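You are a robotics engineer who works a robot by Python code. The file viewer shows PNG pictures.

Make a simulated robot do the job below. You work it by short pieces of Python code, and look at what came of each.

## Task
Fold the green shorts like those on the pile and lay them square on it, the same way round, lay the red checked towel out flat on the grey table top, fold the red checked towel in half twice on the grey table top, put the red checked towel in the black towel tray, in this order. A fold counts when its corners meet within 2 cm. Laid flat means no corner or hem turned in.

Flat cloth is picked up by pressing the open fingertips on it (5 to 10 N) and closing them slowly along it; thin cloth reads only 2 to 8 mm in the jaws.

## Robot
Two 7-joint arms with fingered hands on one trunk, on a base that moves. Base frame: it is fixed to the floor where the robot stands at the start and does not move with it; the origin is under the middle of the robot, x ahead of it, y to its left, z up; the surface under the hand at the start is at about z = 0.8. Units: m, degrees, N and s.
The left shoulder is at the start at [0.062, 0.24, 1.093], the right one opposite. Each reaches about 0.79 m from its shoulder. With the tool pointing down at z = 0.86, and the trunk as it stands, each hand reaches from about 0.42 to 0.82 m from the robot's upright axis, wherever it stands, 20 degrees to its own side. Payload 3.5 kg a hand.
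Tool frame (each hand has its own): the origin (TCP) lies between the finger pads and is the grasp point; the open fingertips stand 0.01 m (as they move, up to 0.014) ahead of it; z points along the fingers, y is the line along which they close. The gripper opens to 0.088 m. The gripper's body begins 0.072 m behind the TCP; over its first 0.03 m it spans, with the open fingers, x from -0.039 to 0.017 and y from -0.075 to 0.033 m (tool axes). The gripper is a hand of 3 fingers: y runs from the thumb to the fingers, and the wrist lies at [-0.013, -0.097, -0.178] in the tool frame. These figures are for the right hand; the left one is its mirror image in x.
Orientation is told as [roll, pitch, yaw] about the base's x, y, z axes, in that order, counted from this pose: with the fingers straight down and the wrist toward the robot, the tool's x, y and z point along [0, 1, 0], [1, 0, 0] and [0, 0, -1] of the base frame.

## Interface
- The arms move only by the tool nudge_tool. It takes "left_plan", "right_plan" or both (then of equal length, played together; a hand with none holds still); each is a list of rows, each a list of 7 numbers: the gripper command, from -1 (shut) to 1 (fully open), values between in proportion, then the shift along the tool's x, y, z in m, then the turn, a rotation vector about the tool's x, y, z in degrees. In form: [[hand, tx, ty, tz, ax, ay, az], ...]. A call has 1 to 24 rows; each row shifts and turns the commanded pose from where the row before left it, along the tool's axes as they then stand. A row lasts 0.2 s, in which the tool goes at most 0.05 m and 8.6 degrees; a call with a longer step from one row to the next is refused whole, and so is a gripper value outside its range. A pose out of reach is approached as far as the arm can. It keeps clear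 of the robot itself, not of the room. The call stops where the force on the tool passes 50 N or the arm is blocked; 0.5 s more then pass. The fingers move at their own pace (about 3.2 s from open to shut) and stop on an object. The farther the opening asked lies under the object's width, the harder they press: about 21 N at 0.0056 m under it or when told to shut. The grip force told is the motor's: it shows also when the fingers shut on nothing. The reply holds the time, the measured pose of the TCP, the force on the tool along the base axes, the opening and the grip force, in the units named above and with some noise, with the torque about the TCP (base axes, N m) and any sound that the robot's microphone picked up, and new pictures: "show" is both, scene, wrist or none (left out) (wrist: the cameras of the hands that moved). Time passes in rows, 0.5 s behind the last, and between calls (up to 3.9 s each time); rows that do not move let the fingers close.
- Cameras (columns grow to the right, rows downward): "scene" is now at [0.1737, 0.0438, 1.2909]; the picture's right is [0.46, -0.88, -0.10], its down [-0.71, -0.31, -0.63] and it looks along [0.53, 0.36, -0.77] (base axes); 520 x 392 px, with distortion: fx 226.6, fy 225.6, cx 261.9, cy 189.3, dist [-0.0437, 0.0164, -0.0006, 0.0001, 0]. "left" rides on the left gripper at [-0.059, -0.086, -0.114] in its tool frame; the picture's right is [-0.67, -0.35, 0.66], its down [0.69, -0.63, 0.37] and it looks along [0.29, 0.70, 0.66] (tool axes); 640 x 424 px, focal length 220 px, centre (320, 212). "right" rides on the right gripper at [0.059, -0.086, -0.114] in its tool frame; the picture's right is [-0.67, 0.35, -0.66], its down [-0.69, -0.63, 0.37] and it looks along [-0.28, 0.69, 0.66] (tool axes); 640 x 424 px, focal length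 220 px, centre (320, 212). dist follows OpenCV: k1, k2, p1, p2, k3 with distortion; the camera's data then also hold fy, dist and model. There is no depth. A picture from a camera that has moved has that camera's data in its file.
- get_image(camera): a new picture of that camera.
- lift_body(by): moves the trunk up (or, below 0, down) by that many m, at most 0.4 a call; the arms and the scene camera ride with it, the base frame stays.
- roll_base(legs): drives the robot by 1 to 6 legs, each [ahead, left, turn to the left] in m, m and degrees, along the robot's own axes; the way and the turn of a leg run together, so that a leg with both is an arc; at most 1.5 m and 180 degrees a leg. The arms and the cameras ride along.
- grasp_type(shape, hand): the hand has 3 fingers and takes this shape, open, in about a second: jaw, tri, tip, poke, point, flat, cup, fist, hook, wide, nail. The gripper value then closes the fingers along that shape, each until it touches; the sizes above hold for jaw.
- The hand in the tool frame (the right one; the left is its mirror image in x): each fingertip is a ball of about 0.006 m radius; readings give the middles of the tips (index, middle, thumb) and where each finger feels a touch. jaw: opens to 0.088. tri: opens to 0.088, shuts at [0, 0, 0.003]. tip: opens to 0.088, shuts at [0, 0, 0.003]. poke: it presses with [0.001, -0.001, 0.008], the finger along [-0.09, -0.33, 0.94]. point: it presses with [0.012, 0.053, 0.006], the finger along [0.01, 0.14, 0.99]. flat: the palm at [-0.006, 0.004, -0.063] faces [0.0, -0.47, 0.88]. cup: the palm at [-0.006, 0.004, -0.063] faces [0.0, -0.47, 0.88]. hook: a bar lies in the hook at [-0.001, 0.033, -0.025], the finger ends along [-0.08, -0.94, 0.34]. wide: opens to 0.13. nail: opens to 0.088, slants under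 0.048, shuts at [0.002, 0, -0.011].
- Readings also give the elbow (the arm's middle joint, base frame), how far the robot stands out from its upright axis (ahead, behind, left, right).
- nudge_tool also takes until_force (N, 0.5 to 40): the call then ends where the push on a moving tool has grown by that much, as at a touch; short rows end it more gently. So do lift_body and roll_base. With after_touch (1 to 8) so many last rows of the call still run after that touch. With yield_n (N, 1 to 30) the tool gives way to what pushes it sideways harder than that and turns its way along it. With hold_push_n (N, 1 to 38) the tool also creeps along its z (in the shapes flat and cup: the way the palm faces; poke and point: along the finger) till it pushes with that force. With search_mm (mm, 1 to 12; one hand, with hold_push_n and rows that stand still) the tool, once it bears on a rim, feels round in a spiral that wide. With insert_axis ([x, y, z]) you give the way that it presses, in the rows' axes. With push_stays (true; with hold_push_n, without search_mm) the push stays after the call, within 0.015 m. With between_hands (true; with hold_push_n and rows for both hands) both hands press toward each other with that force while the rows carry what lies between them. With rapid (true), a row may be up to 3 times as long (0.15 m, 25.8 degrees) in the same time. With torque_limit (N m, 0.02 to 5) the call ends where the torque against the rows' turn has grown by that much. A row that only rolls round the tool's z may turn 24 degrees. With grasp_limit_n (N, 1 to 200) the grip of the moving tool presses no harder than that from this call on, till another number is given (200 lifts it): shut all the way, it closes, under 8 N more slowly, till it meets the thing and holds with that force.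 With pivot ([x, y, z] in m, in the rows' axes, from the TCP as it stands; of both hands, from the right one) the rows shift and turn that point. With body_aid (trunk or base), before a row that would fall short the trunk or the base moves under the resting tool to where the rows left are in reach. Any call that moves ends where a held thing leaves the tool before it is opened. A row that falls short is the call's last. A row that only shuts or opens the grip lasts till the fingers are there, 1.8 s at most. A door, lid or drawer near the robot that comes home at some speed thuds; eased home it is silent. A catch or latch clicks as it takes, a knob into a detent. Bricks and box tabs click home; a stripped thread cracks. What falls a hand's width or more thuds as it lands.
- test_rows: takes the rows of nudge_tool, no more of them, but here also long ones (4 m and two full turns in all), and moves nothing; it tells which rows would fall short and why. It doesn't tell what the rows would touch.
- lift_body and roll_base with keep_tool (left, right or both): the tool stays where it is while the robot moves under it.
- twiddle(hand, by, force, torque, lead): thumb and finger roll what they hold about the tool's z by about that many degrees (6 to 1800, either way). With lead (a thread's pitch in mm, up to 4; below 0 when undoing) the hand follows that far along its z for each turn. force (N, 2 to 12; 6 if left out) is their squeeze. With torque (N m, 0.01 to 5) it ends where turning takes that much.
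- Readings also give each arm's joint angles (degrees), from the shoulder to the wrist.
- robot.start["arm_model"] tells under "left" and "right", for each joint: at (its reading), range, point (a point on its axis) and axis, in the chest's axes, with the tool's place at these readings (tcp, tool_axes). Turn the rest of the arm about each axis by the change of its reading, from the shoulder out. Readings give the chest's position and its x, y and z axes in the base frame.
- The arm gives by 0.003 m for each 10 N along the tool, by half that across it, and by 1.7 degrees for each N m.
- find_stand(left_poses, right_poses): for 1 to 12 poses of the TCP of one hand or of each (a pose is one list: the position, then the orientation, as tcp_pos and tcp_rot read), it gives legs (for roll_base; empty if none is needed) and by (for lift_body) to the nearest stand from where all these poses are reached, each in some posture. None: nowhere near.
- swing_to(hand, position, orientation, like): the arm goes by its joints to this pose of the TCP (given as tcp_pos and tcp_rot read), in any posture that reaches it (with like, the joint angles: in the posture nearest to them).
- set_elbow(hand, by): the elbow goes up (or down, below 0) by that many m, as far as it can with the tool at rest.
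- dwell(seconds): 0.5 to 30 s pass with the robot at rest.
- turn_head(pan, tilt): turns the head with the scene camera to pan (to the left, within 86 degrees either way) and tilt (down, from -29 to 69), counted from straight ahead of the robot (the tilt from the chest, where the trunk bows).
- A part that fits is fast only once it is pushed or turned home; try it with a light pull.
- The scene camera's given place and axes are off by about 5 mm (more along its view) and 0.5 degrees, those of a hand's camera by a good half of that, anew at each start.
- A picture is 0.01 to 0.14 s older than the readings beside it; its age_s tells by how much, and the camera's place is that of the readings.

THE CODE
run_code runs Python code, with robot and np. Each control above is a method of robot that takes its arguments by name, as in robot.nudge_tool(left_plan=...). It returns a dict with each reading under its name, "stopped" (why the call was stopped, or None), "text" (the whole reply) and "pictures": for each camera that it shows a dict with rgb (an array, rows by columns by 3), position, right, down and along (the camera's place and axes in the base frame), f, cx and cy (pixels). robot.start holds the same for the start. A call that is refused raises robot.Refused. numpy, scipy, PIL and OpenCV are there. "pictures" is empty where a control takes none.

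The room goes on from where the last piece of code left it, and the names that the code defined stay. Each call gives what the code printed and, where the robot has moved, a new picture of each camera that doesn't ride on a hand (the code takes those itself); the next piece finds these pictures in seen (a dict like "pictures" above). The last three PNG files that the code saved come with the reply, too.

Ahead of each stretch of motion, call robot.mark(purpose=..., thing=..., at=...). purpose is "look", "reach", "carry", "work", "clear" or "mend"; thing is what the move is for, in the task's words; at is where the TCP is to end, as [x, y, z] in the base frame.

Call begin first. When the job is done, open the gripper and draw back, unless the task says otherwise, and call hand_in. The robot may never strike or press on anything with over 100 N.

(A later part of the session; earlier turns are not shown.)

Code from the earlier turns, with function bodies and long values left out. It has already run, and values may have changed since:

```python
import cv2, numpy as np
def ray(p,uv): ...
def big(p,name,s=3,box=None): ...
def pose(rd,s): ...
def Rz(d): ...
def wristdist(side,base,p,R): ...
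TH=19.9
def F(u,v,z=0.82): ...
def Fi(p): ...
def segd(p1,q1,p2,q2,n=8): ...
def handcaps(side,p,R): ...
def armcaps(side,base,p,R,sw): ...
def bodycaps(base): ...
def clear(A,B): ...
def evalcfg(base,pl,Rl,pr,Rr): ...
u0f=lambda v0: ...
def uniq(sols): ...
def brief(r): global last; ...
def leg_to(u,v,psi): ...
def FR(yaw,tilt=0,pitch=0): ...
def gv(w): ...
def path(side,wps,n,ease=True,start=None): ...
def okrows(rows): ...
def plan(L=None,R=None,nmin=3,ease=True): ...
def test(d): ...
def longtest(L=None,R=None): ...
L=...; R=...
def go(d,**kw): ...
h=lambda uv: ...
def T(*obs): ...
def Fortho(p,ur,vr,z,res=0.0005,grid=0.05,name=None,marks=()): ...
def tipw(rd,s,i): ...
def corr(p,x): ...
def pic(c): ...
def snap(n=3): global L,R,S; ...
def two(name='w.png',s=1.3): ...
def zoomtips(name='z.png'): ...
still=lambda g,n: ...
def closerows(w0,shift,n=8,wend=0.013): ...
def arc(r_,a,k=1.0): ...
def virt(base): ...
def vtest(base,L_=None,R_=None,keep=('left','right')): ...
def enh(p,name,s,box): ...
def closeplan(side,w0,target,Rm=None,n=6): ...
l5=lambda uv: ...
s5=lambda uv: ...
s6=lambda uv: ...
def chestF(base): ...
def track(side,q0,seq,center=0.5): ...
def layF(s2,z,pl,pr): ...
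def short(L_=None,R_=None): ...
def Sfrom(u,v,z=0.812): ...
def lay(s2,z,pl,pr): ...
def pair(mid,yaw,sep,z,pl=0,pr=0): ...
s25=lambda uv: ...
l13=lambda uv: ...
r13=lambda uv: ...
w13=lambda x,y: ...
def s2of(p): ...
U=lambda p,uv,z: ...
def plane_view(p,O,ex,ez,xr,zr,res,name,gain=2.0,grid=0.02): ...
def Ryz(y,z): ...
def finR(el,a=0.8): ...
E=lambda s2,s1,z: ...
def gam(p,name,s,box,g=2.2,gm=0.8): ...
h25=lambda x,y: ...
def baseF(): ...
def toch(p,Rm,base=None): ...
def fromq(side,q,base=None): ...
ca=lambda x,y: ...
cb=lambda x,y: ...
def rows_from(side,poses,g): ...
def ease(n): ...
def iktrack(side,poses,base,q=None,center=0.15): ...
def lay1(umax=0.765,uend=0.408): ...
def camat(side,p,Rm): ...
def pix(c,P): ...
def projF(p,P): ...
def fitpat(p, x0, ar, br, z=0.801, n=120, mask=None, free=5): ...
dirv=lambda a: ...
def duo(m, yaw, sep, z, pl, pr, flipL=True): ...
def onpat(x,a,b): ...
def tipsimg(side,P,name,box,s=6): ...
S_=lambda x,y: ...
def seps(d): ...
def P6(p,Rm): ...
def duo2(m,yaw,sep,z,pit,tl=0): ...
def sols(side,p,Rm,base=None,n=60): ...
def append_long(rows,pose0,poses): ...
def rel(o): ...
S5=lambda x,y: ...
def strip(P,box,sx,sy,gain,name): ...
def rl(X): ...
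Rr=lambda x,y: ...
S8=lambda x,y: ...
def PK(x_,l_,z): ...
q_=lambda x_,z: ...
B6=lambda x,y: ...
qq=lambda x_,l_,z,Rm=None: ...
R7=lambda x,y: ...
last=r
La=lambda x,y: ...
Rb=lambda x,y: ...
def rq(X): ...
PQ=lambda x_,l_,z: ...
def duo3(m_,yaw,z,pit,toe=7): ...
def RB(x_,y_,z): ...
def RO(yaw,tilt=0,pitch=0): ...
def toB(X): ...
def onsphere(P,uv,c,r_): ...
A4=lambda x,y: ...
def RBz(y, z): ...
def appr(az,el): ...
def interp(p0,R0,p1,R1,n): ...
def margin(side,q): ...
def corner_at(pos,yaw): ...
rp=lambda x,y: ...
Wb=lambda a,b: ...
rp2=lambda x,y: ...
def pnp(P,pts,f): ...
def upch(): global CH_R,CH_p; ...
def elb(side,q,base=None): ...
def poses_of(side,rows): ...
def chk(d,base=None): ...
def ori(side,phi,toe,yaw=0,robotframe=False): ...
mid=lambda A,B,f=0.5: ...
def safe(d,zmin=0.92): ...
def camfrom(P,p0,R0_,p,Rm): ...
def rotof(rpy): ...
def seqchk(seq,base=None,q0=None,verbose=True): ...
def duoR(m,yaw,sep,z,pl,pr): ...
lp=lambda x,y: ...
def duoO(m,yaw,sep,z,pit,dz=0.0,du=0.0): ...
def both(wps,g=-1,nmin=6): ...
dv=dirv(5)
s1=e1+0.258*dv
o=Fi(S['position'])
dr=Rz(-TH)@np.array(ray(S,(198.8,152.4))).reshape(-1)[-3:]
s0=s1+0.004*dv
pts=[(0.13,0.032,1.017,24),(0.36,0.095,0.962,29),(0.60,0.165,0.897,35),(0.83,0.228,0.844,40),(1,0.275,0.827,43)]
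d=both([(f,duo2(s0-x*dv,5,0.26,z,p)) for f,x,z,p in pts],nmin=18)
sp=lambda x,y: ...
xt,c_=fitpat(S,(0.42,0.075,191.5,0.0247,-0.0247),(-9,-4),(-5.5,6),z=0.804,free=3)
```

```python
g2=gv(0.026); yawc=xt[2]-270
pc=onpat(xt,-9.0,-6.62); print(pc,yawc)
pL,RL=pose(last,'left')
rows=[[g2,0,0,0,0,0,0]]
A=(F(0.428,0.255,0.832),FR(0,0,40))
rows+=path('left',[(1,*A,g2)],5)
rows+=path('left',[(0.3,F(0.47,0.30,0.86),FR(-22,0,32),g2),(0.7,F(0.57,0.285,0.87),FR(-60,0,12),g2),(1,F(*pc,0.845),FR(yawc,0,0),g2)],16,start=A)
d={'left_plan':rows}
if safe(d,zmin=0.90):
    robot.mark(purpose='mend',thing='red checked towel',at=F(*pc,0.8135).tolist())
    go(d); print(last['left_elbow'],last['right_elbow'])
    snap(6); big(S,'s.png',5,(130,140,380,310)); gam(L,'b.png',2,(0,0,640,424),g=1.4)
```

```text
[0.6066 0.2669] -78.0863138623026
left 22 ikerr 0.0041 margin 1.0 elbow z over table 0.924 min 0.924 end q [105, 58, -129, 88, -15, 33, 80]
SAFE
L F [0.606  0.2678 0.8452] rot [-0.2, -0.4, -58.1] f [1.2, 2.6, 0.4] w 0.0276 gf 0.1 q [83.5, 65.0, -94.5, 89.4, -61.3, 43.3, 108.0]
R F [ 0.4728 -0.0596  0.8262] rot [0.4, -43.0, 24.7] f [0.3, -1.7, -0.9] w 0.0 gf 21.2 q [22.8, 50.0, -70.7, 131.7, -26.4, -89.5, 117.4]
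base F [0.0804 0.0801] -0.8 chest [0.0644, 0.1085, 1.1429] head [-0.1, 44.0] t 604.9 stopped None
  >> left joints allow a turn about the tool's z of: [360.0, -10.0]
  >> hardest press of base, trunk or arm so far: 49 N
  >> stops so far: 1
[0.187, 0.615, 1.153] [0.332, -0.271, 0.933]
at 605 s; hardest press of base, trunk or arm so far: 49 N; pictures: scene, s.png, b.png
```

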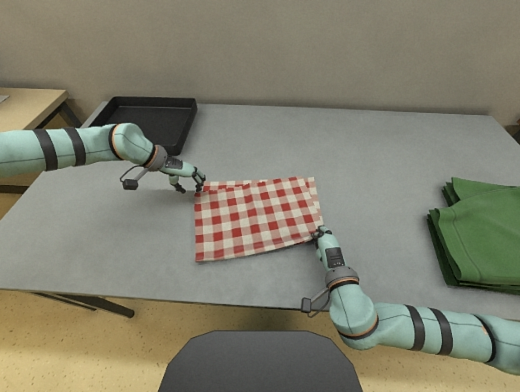

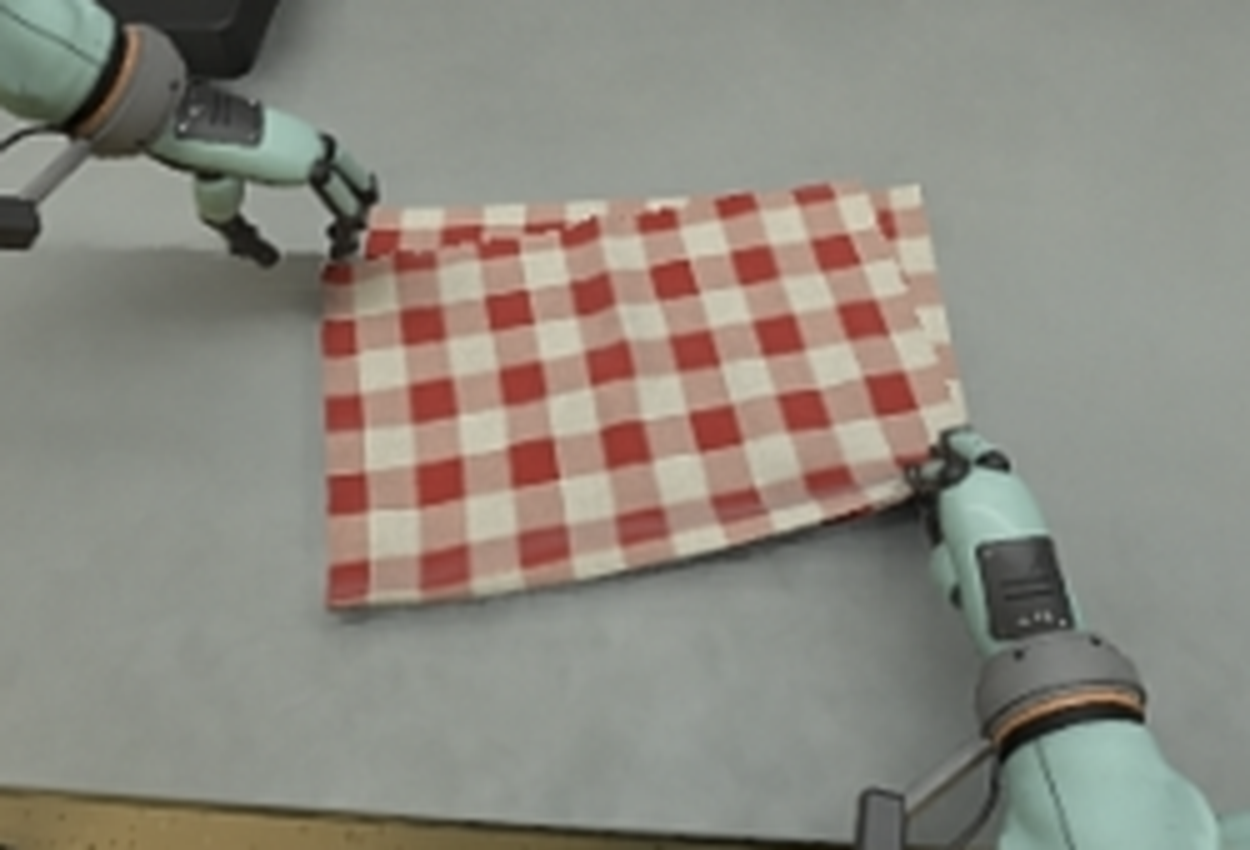

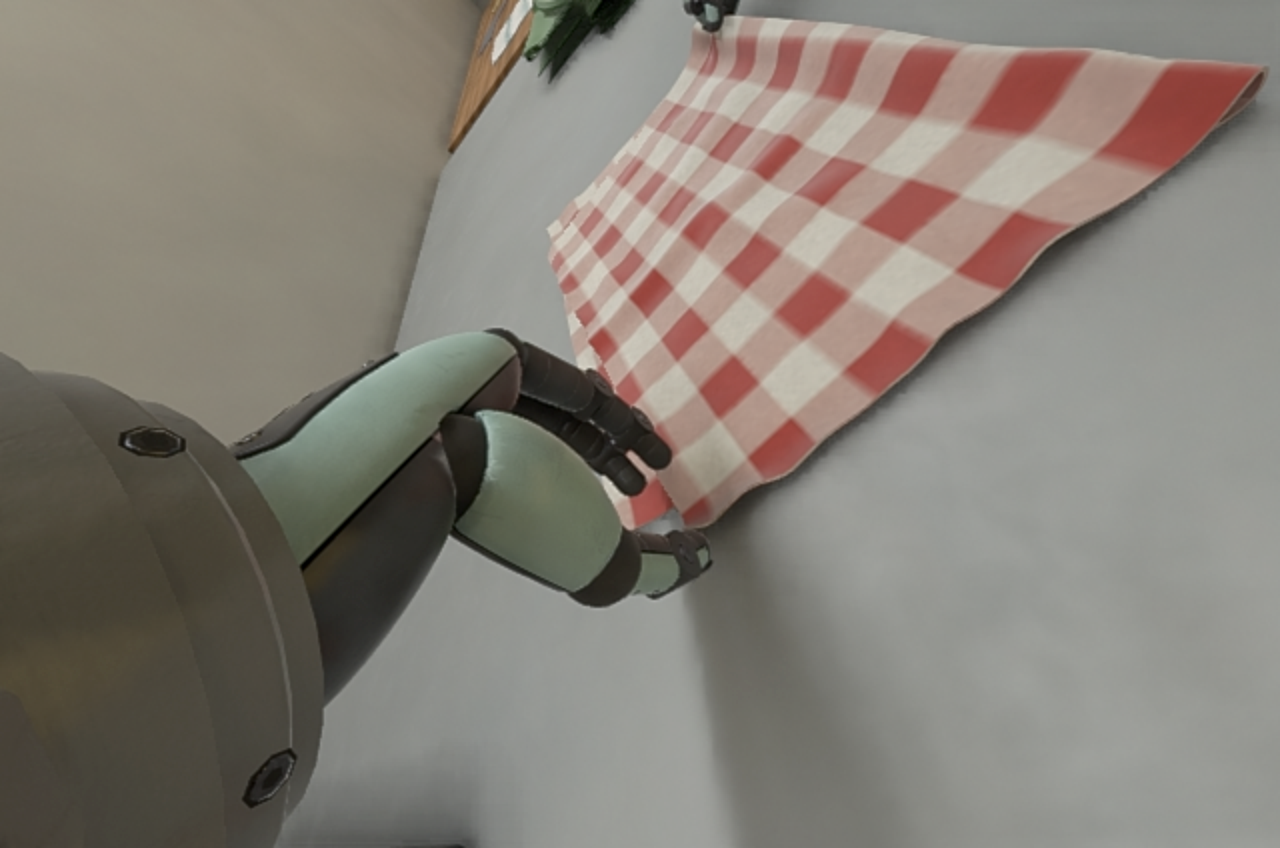

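```python
snap(8); gam(L,'a.png',10,(310,195,420,285),g=1.5); gam(S,'b.png',18,(180,175,230,225),g=1.4); gam(R,'c.png',10,(40,0,120,60),g=1.6)
xt,c_=fitpat(S,xt,(-9,-4),(-5.5,6),z=0.804,free=3); print(xt.round(4),c_,onpat(xt,-9.63,-6.78),onpat(xt,-9.63,6.78))
```

```text
[  0.4231   0.0608 191.9397   0.0247  -0.0247] 0.9326378667433646 [0.6212 0.2738] [ 0.6905 -0.0539]
at 610 s; hardest press of base, trunk or arm so far: 49 N; pictures: a.png, b.png, c.png
```

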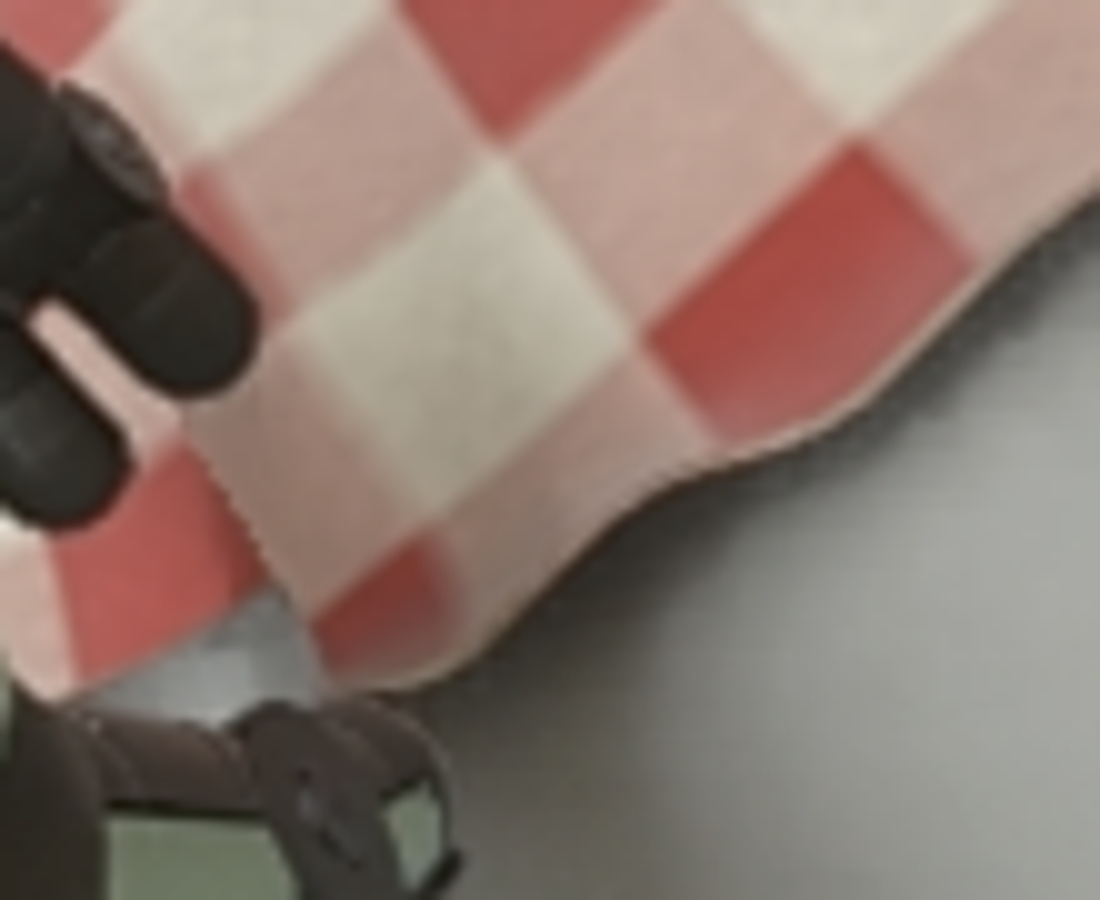

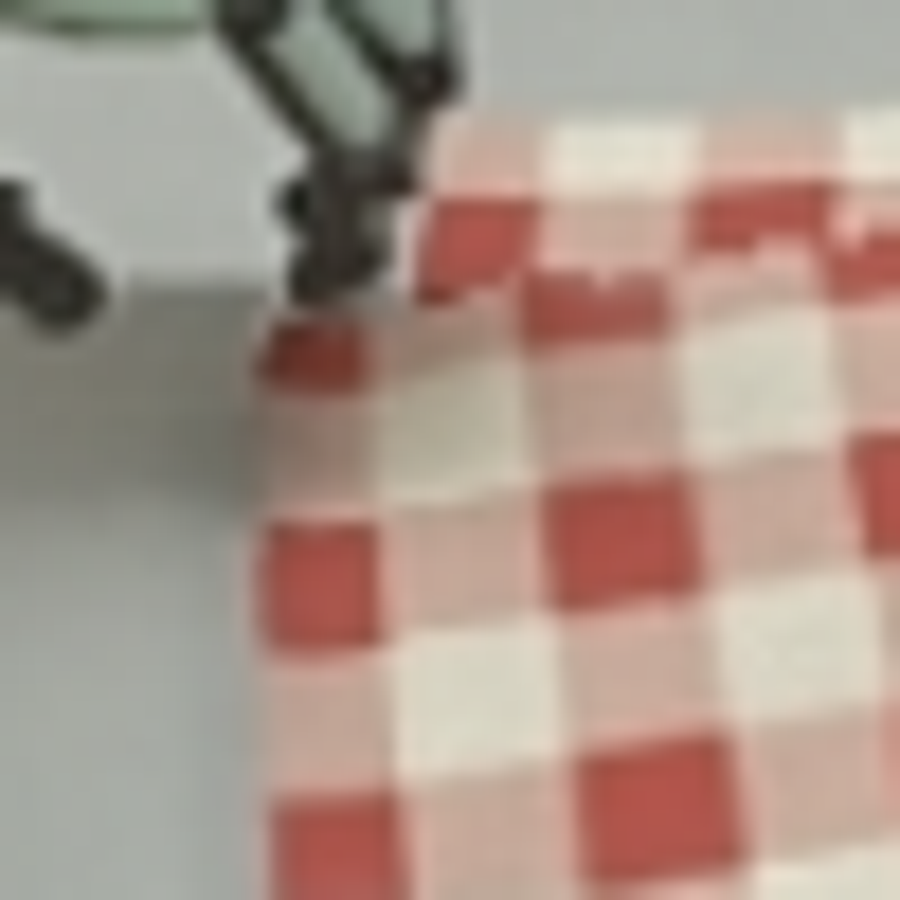

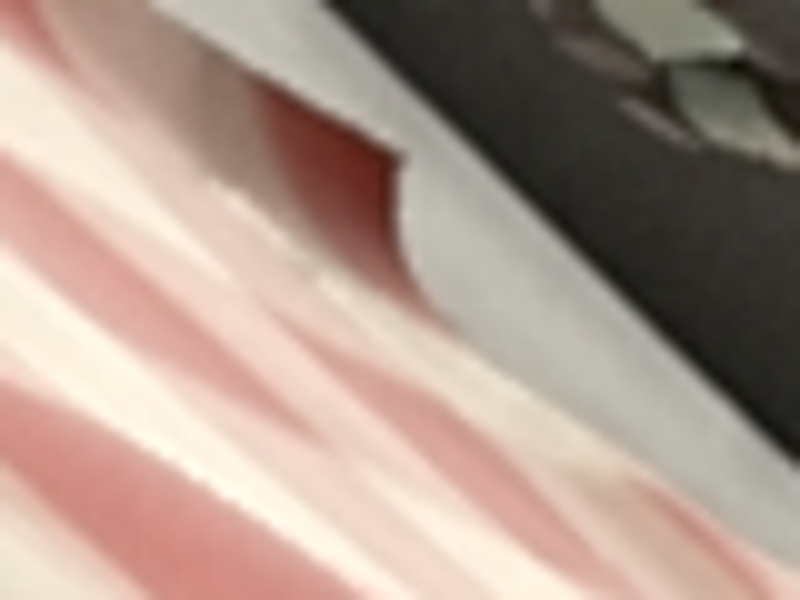

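```python
print('tip',T((L,(344,263.5)),(R,(79.8,15.0))),'edge9',T((L,(356.5,259.5)),(R,(65.0,7.0))),'cross',T((L,(352.5,247)),(S,(200.2,196.3))))
pL,RL=pose(last,'left'); Rm=FR(yawc,0,0)
d=plan(L=[(1,F(*pc,0.8128),Rm,g2)],nmin=5)
if safe(d,zmin=0.90):
    go(d); snap(4); tipsimg('left',L,'a.png',(280,170,420,310),s=7)
    for t_ in last['left_fingertips']: print(t_,Fi(pose(last,'left')[0]+pose(last,'left')[1]@np.array(t_)).round(4))
    gam(R,'c.png',10,(30,0,130,70),g=1.6)
```

```text
tip (array([0.6192, 0.2646, 0.8134]), [0.0007, 0.0007]) edge9 (array([0.6079, 0.2662, 0.8108]), [0.0001, 0.0001]) cross (array([0.6115, 0.2502, 0.8029]), [0.0003, 0.0003])
left 5 ikerr 0.0 margin 53.0 elbow z over table 1.127 min 1.127 end q [78, 62, -92, 85, -63, 43, 106]
SAFE
L F [0.607  0.2672 0.8127] rot [0.2, 0.0, -58.1] f [-0.5, 2.5, -0.9] w 0.0276 gf 0.0 q [80.1, 62.1, -94.5, 86.3, -61.3, 40.8, 106.3]
R F [ 0.4728 -0.0596  0.8262] rot [0.4, -43.0, 24.7] f [0.3, -1.7, -0.7] w 0.0 gf 20.6 q [22.8, 50.0, -70.7, 131.7, -26.4, -89.5, 117.4]
base F [0.0804 0.0801] -0.8 chest [0.0644, 0.1085, 1.1429] head [-0.1, 44.0] t 615.1 stopped None
  >> left joints allow a turn about the tool's z of: [360.0, -10.0]
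  >> hardest press of base, trunk or arm so far: 49 N
  >> stops so far: 1
[-0.0047, 0.0188, 0.0027] [0.6063 0.2479 0.81  ]
[0.0098, 0.0193, 0.0028] [0.6206 0.2504 0.8099]
[-0.0002, -0.0198, 0.0018] [0.6027 0.2866 0.8109]
at 615 s; hardest press of base, trunk or arm so far: 49 N; pictures: scene, a.png, c.png
```

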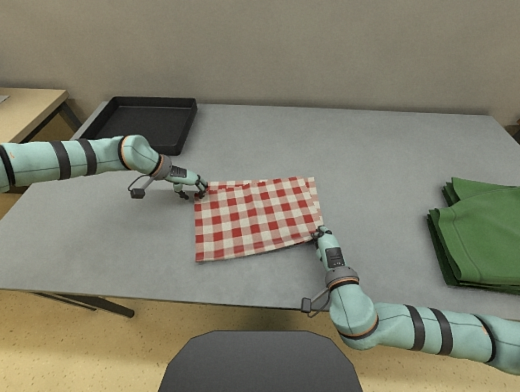

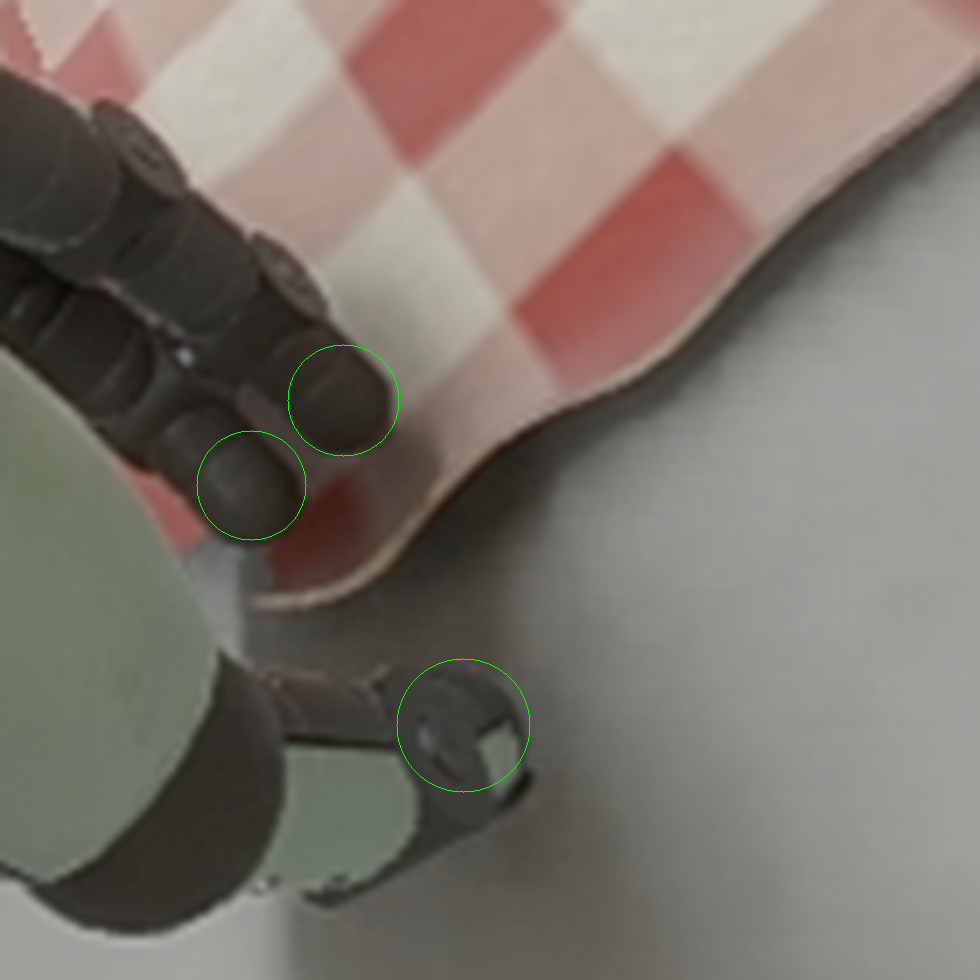

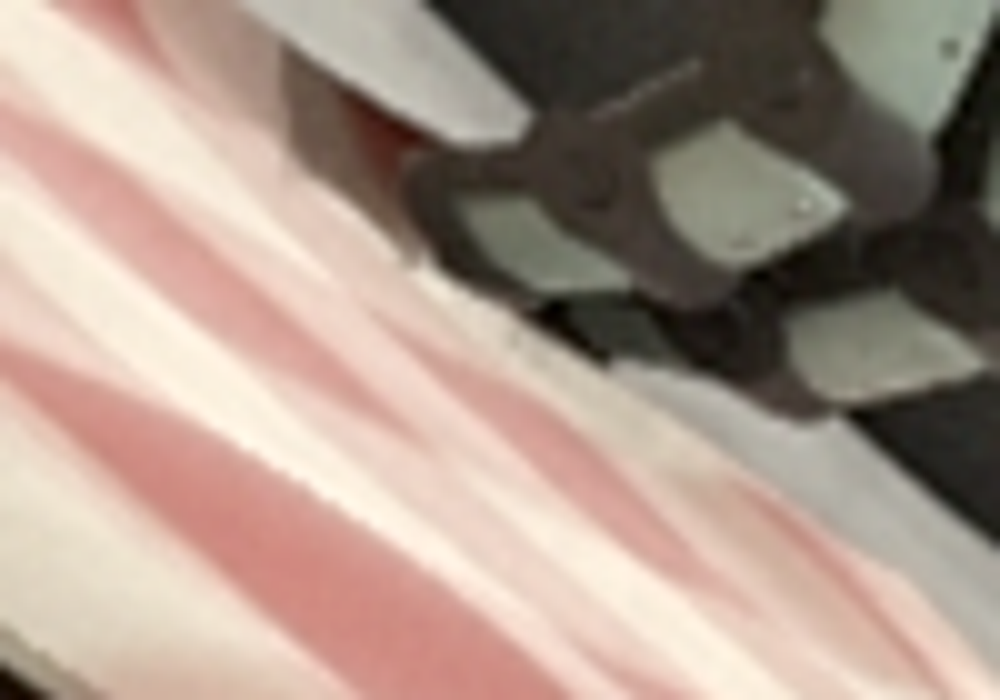

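```python
Rm=FR(yawc,0,3); p1=F(0.609,0.2678,0.8106)
rows=path('left',[(1,p1,Rm,g2)],2)+closerows(0.0276,1,4)
d={'left_plan':rows}; go(d); print(last['left_fingertips'])
snap(4); tipsimg('left',L,'a.png',(280,170,420,310),s=7)
pL,RL=pose(last,'left'); gripA=Fi(pL)[:2]
d=plan(L=[(1,pL+[0,0,0.022],FR(yawc,0,10),-1)],nmin=4); go(d)
snap(4); tipsimg('left',L,'b.png',(280,170,420,310),s=7); big(S,'s.png',5,(130,140,380,310))
```

```text
L F [0.611  0.257  0.8108] rot [-0.1, -2.6, -58.1] f [-1.3, 5.8, -1.9] w 0.0086 gf 21.5 q [78.0, 60.9, -92.0, 84.7, -59.0, 40.8, 103.6]
R F [ 0.4727 -0.0597  0.8261] rot [0.4, -43.0, 24.7] f [0.3, -1.7, -0.8] w 0.0 gf 20.9 q [22.8, 50.0, -70.7, 131.7, -26.4, -89.5, 117.4]
base F [0.0804 0.0801] -0.8 chest [0.0644, 0.1084, 1.1429] head [-0.1, 44.0] t 621.4 stopped None
  >> left_mean force: [-1.21, 5.83, -1.12]
  >> right_mean force: [0.31, -1.76, -0.79]
  >> left joints allow a turn about the tool's z of: [360.0, -20.0]
  >> hardest press of base, trunk or arm so far: 49 N
  >> stops so far: 1
[[-0.0033, 0.0095, 0.0013], [0.009, 0.0006, 0.0022], [0.0, -0.0057, -0.0001]]
L F [0.6107 0.2571 0.8331] rot [0.0, -10.3, -58.1] f [-1.9, 4.8, -2.3] w 0.0 gf 20.9 q [72.9, 64.2, -84.4, 86.0, -52.4, 42.4, 95.0]
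R F [ 0.4727 -0.0595  0.8263] rot [0.4, -43.0, 24.7] f [0.3, -1.8, -0.7] w 0.0 gf 20.9 q [22.8, 50.0, -70.7, 131.7, -26.4, -89.5, 117.4]
base F [0.0804 0.0801] -0.8 chest [0.0641, 0.1086, 1.1429] head [-0.1, 44.0] t 622.8 stopped None
  >> left joints allow a turn about the tool's z of: [360.0, -20.0]
  >> hardest press of base, trunk or arm so far: 49 N
  >> stops so far: 1
at 623 s; hardest press of base, trunk or arm so far: 49 N; pictures: scene, a.png, b.png, s.png
```

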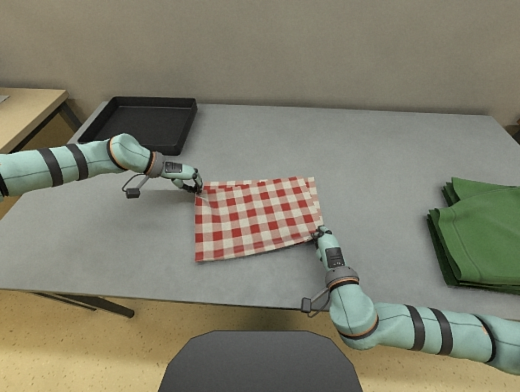

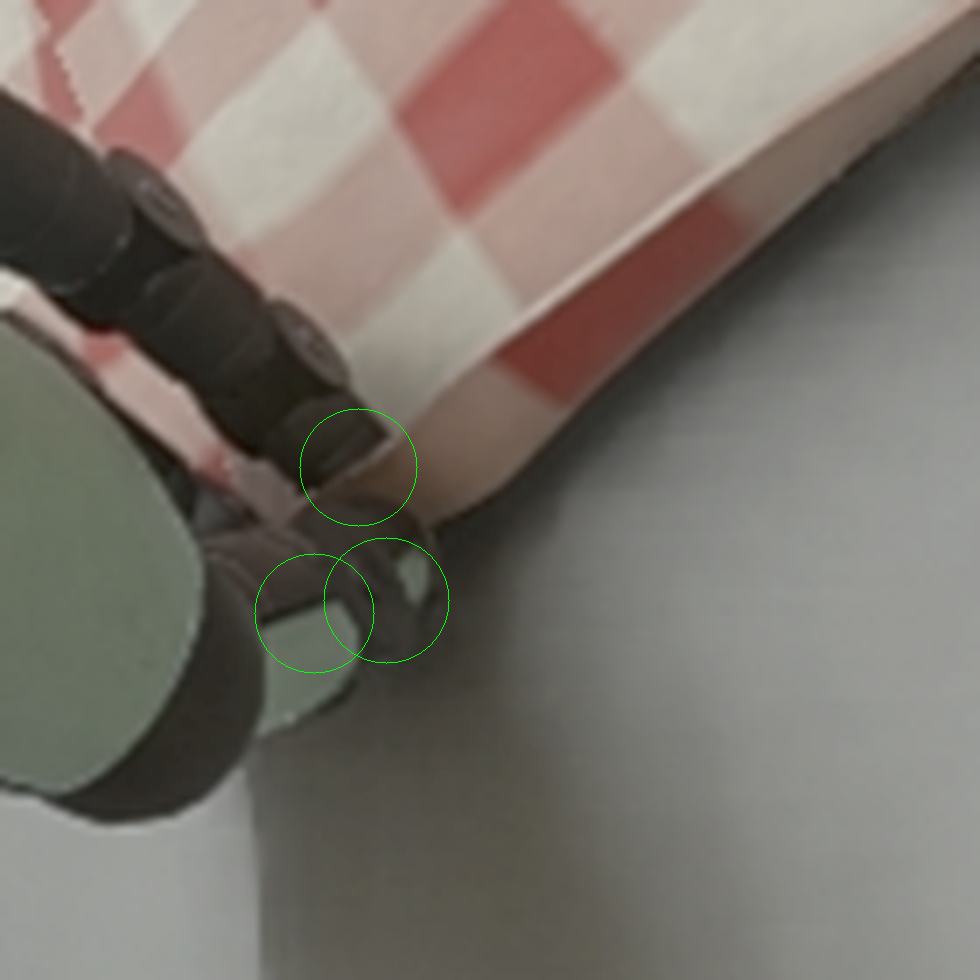

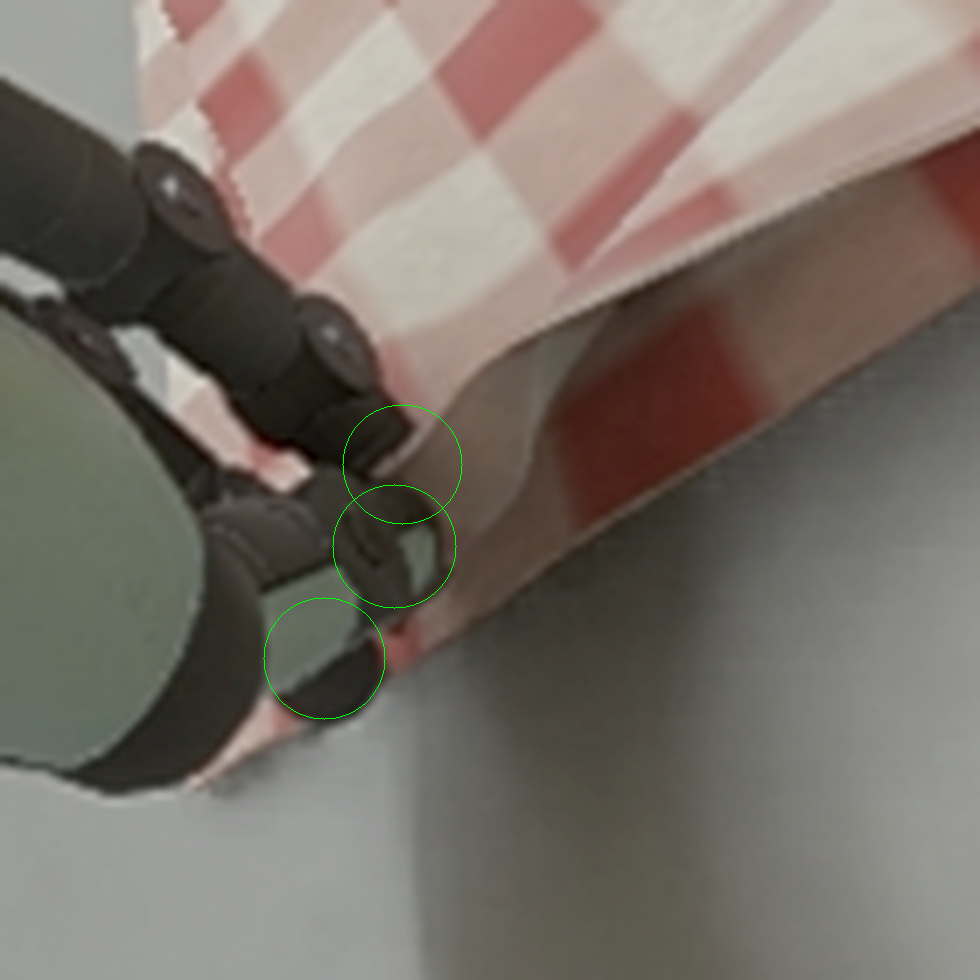

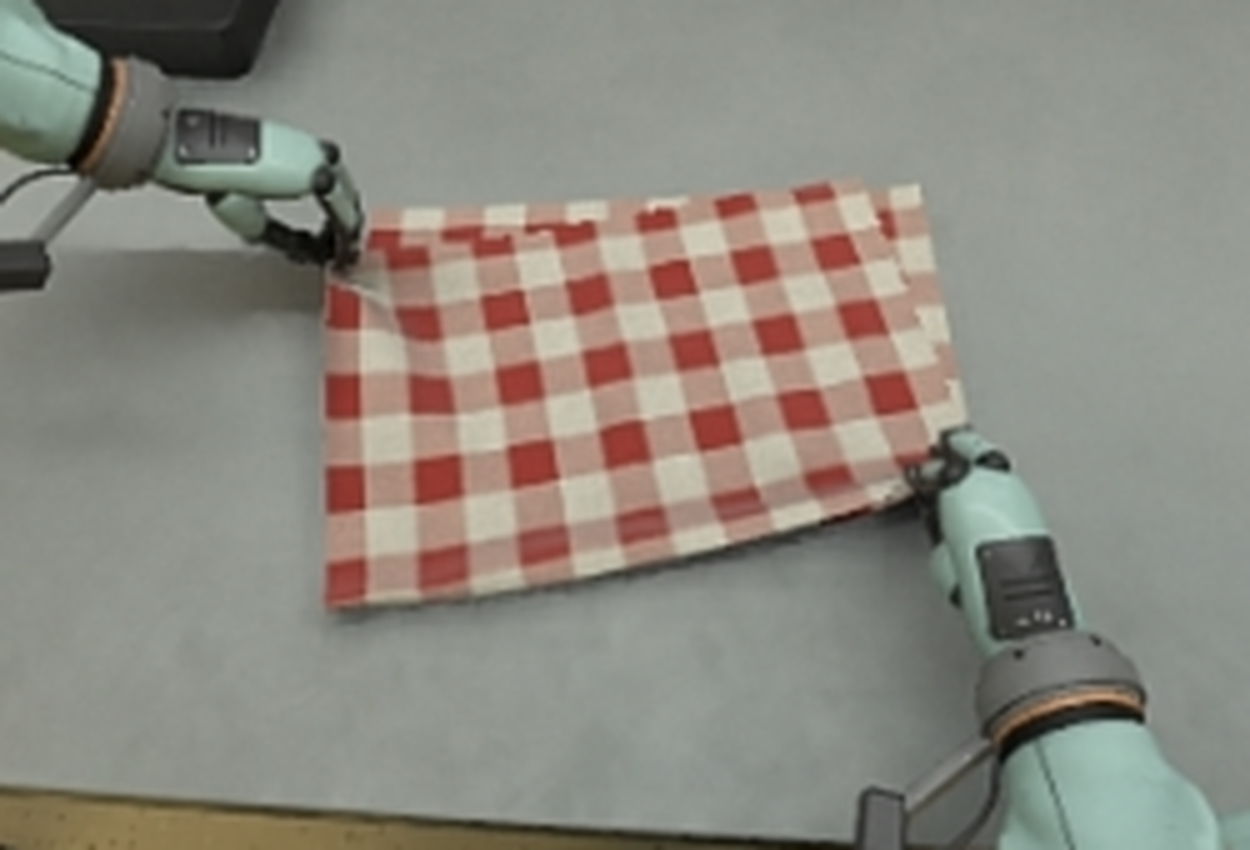

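```python
d=plan(L=[(0.45,F(0.628,0.243,0.855),FR(yawc-4,0,25),-1),(1,F(0.654,0.231,0.838),FR(yawc-9,0,32),-1)],nmin=9)
if safe(d,zmin=0.90):
    robot.mark(purpose='mend',thing='red checked towel',at=F(0.659,0.2315,0.818).tolist())
    go(d); snap(6); Fortho(S,(0.38,0.75),(-0.15,0.31),0.803,res=0.0004,grid=0.05,name='o.png'); gam(L,'b.png',2,(0,0,640,424),g=1.4)
```

```text
left 9 ikerr 0.0 margin 51.0 elbow z over table 1.042 min 1.042 end q [64, 47, -68, 53, -43, 75, 56]
SAFE
L F [0.6544 0.2304 0.838 ] rot [0.3, -32.0, -67.3] f [1.0, 3.2, 0.2] w 0.0 gf 21.2 q [64.5, 48.2, -69.5, 55.1, -41.6, 72.7, 56.1]
R F [ 0.4727 -0.0595  0.8263] rot [0.4, -43.0, 24.7] f [0.3, -1.8, -0.8] w 0.0 gf 21.2 q [22.8, 50.0, -70.7, 131.7, -26.5, -89.5, 117.4]
base F [0.0804 0.0801] -0.8 chest [0.0644, 0.1085, 1.1429] head [-0.1, 44.0] t 625.2 stopped None
  >> left joints allow a turn about the tool's z of: [30.0, -130.0]
  >> hardest press of base, trunk or arm so far: 49 N
  >> stops so far: 1
at 626 s; hardest press of base, trunk or arm so far: 49 N; pictures: scene, o.png, b.png
```

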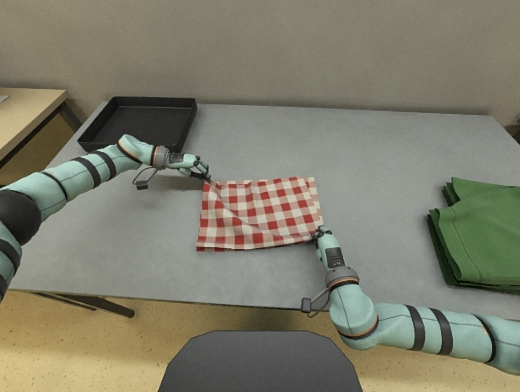

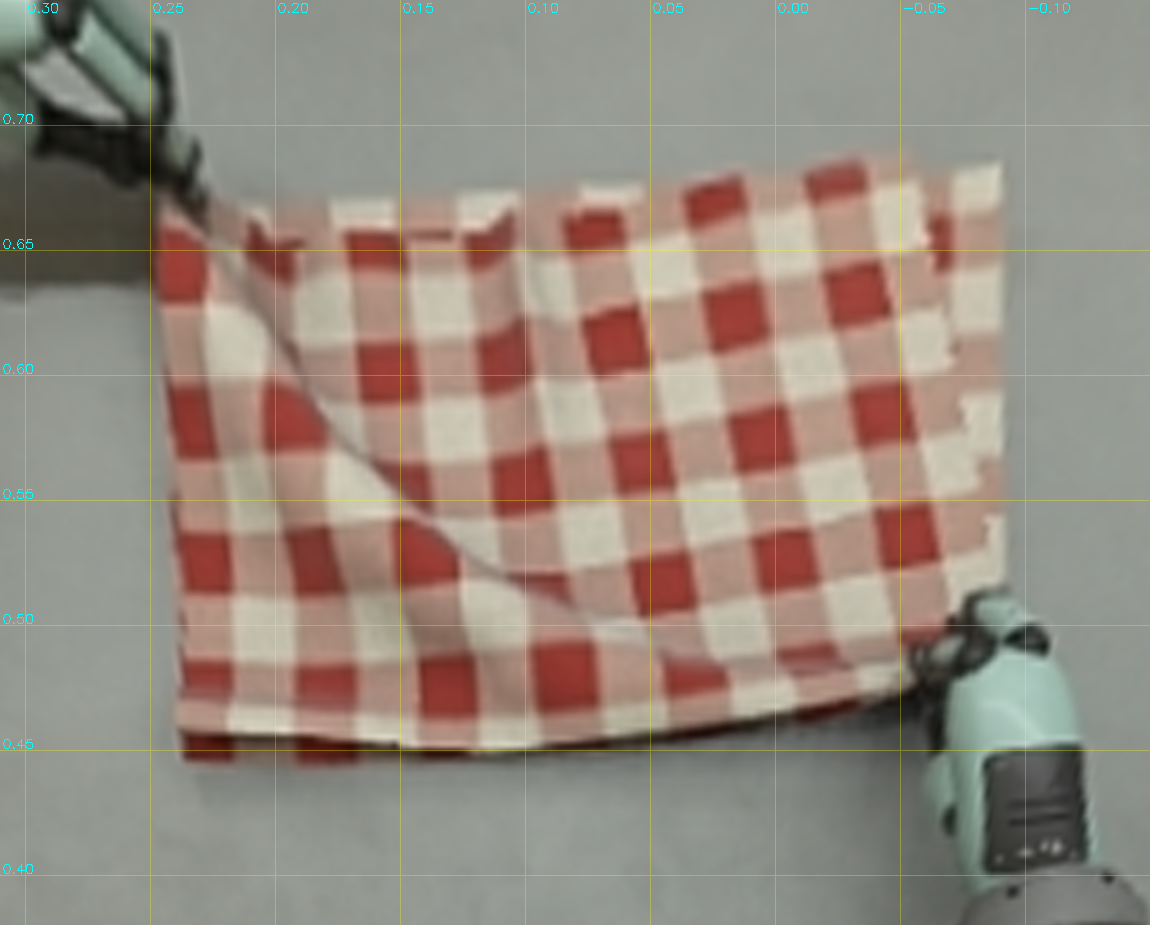

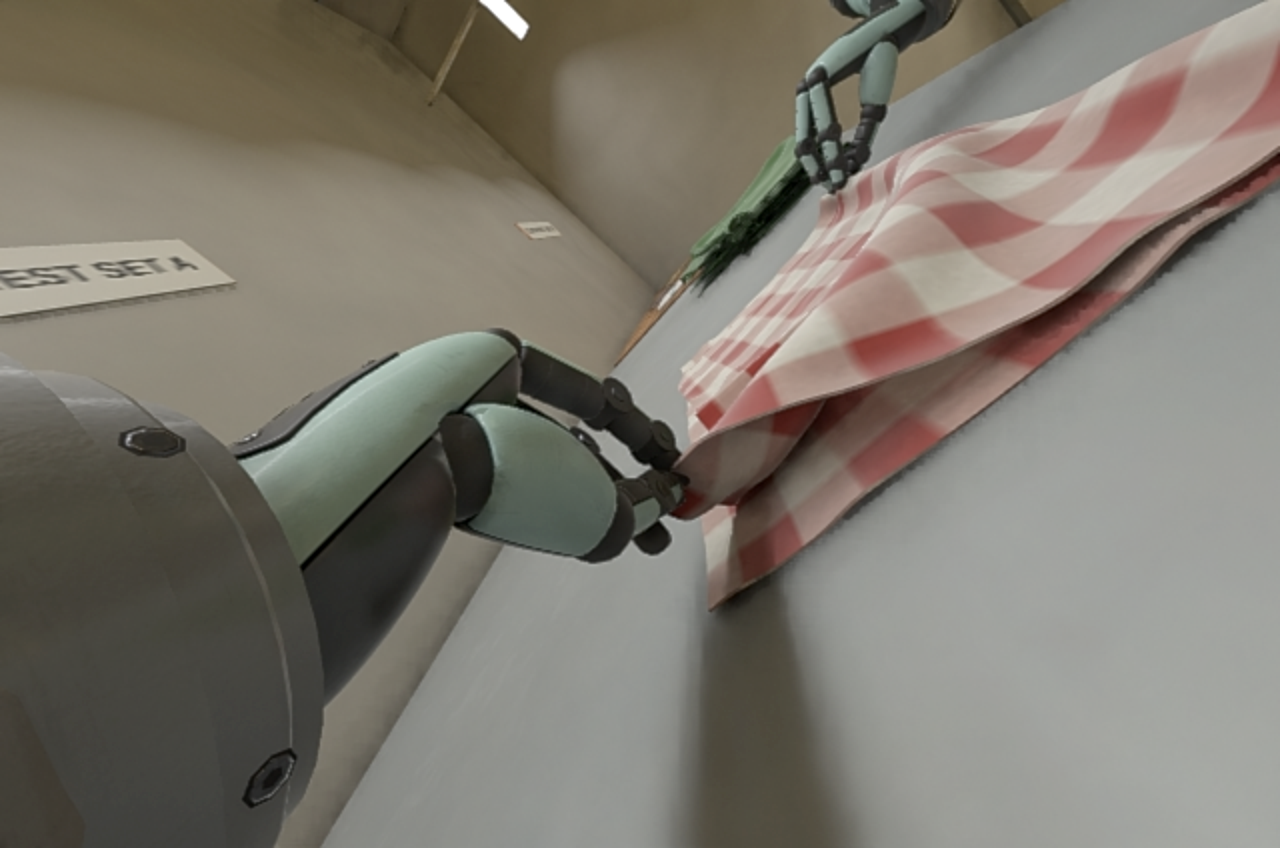

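```python
print(last['left_fingertips'])
d=plan(L=[(1,F(0.6505,0.2275,0.8165),FR(yawc-9,0,12),-1)],nmin=5)
if safe(d,zmin=0.90):
    robot.mark(purpose='mend',thing='red checked towel',at=F(0.6505,0.2275,0.811).tolist())
    go(d)
    r=robot.nudge_tool(left_plan=still(-1,6),hold_push_n=7,push_stays=True); brief(r)
    for t_ in last['left_fingertips']: print(t_,Fi(pose(last,'left')[0]+pose(last,'left')[1]@np.array(t_)).round(4))
    snap(6); Fortho(S,(0.38,0.75),(-0.15,0.31),0.803,res=0.0004,grid=0.05,name='o.png'); tipsimg('left',L,'a.png',(260,150,440,320),s=6)
g3=gv(0.026)
rows=[[g3,0,0,0,0,0,0]]
A=(F(0.452,-0.12,0.832),FR(10,0,40))
rows+=path('right',[(1,*A,g3)],5)
rows+=path('right',[(0.3,F(0.50,-0.15,0.86),FR(30,0,34),g3),(0.7,F(0.61,-0.09,0.87),FR(66,0,20),g3),(1,F(0.671,-0.020,0.84),FR(88,0,13),g3)],16,start=A)
dR={'right_plan':rows}; safe(dR,zmin=0.90)
```

```text
[[-0.0099, 0.0064, 0.0021], [0.0083, -0.0089, -0.0009], [-0.003, 0.0023, -0.0007]]
left 5 ikerr 0.0 margin 53.0 elbow z over table 1.048 min 1.048 end q [72, 49, -80, 63, -54, 61, 77]
SAFE
L F [0.6513 0.2277 0.8165] rot [-0.1, -12.0, -67.2] f [-0.7, 5.0, 1.1] w 0.0 gf 21.5 q [73.4, 49.8, -81.5, 63.6, -52.5, 59.8, 76.7]
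R F [ 0.4728 -0.0598  0.8261] rot [0.4, -43.0, 24.7] f [0.3, -1.8, -0.7] w 0.0 gf 21.1 q [22.8, 50.0, -70.7, 131.7, -26.5, -89.5, 117.4]
base F [0.0804 0.0801] -0.8 chest [0.0646, 0.1082, 1.1429] head [-0.1, 44.0] t 630.9 stopped None
  >> left joints allow a turn about the tool's z of: [40.0, -200.0]
  >> hardest press of base, trunk or arm so far: 49 N
  >> stops so far: 1
L F [0.6511 0.2271 0.8111] rot [-0.1, -12.1, -67.2] f [-0.4, 3.8, 1.6] w 0.0 gf 21.0 q [72.9, 49.2, -81.4, 62.8, -52.5, 59.8, 76.1]
R F [ 0.4727 -0.0597  0.8262] rot [0.4, -43.0, 24.7] f [0.3, -1.8, -0.7] w 0.0 gf 21.0 q [22.8, 50.0, -70.7, 131.7, -26.5, -89.5, 117.4]
base F [0.0804 0.0801] -0.8 chest [0.0645, 0.1084, 1.1429] head [-0.1, 44.0] t 632.4 stopped None
  >> left_mean force: [-0.64, 3.28, 1.84]
  >> left_still pressing with: 7
  >> right_mean force: [0.27, -1.81, -0.73]
  >> left joints allow a turn about the tool's z of: [40.0, -200.0]
  >> hardest press of base, trunk or arm so far: 49 N
  >> stops so far: 1
[-0.0099, 0.0064, 0.0021] [0.6415 0.22   0.8104]
[0.0083, -0.0089, -0.0009] [0.6589 0.2364 0.8101]
[-0.0027, 0.0034, -0.0013] [0.6486 0.224  0.8131]
right 22 ikerr 0.0 margin 6.0 elbow z over table 0.928 min 0.928 end q [83, 40, -91, 54, -42, 60, 74]
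SAFE
at 634 s; hardest press of base, trunk or arm so far: 49 N; pictures: scene, o.png, a.png
```

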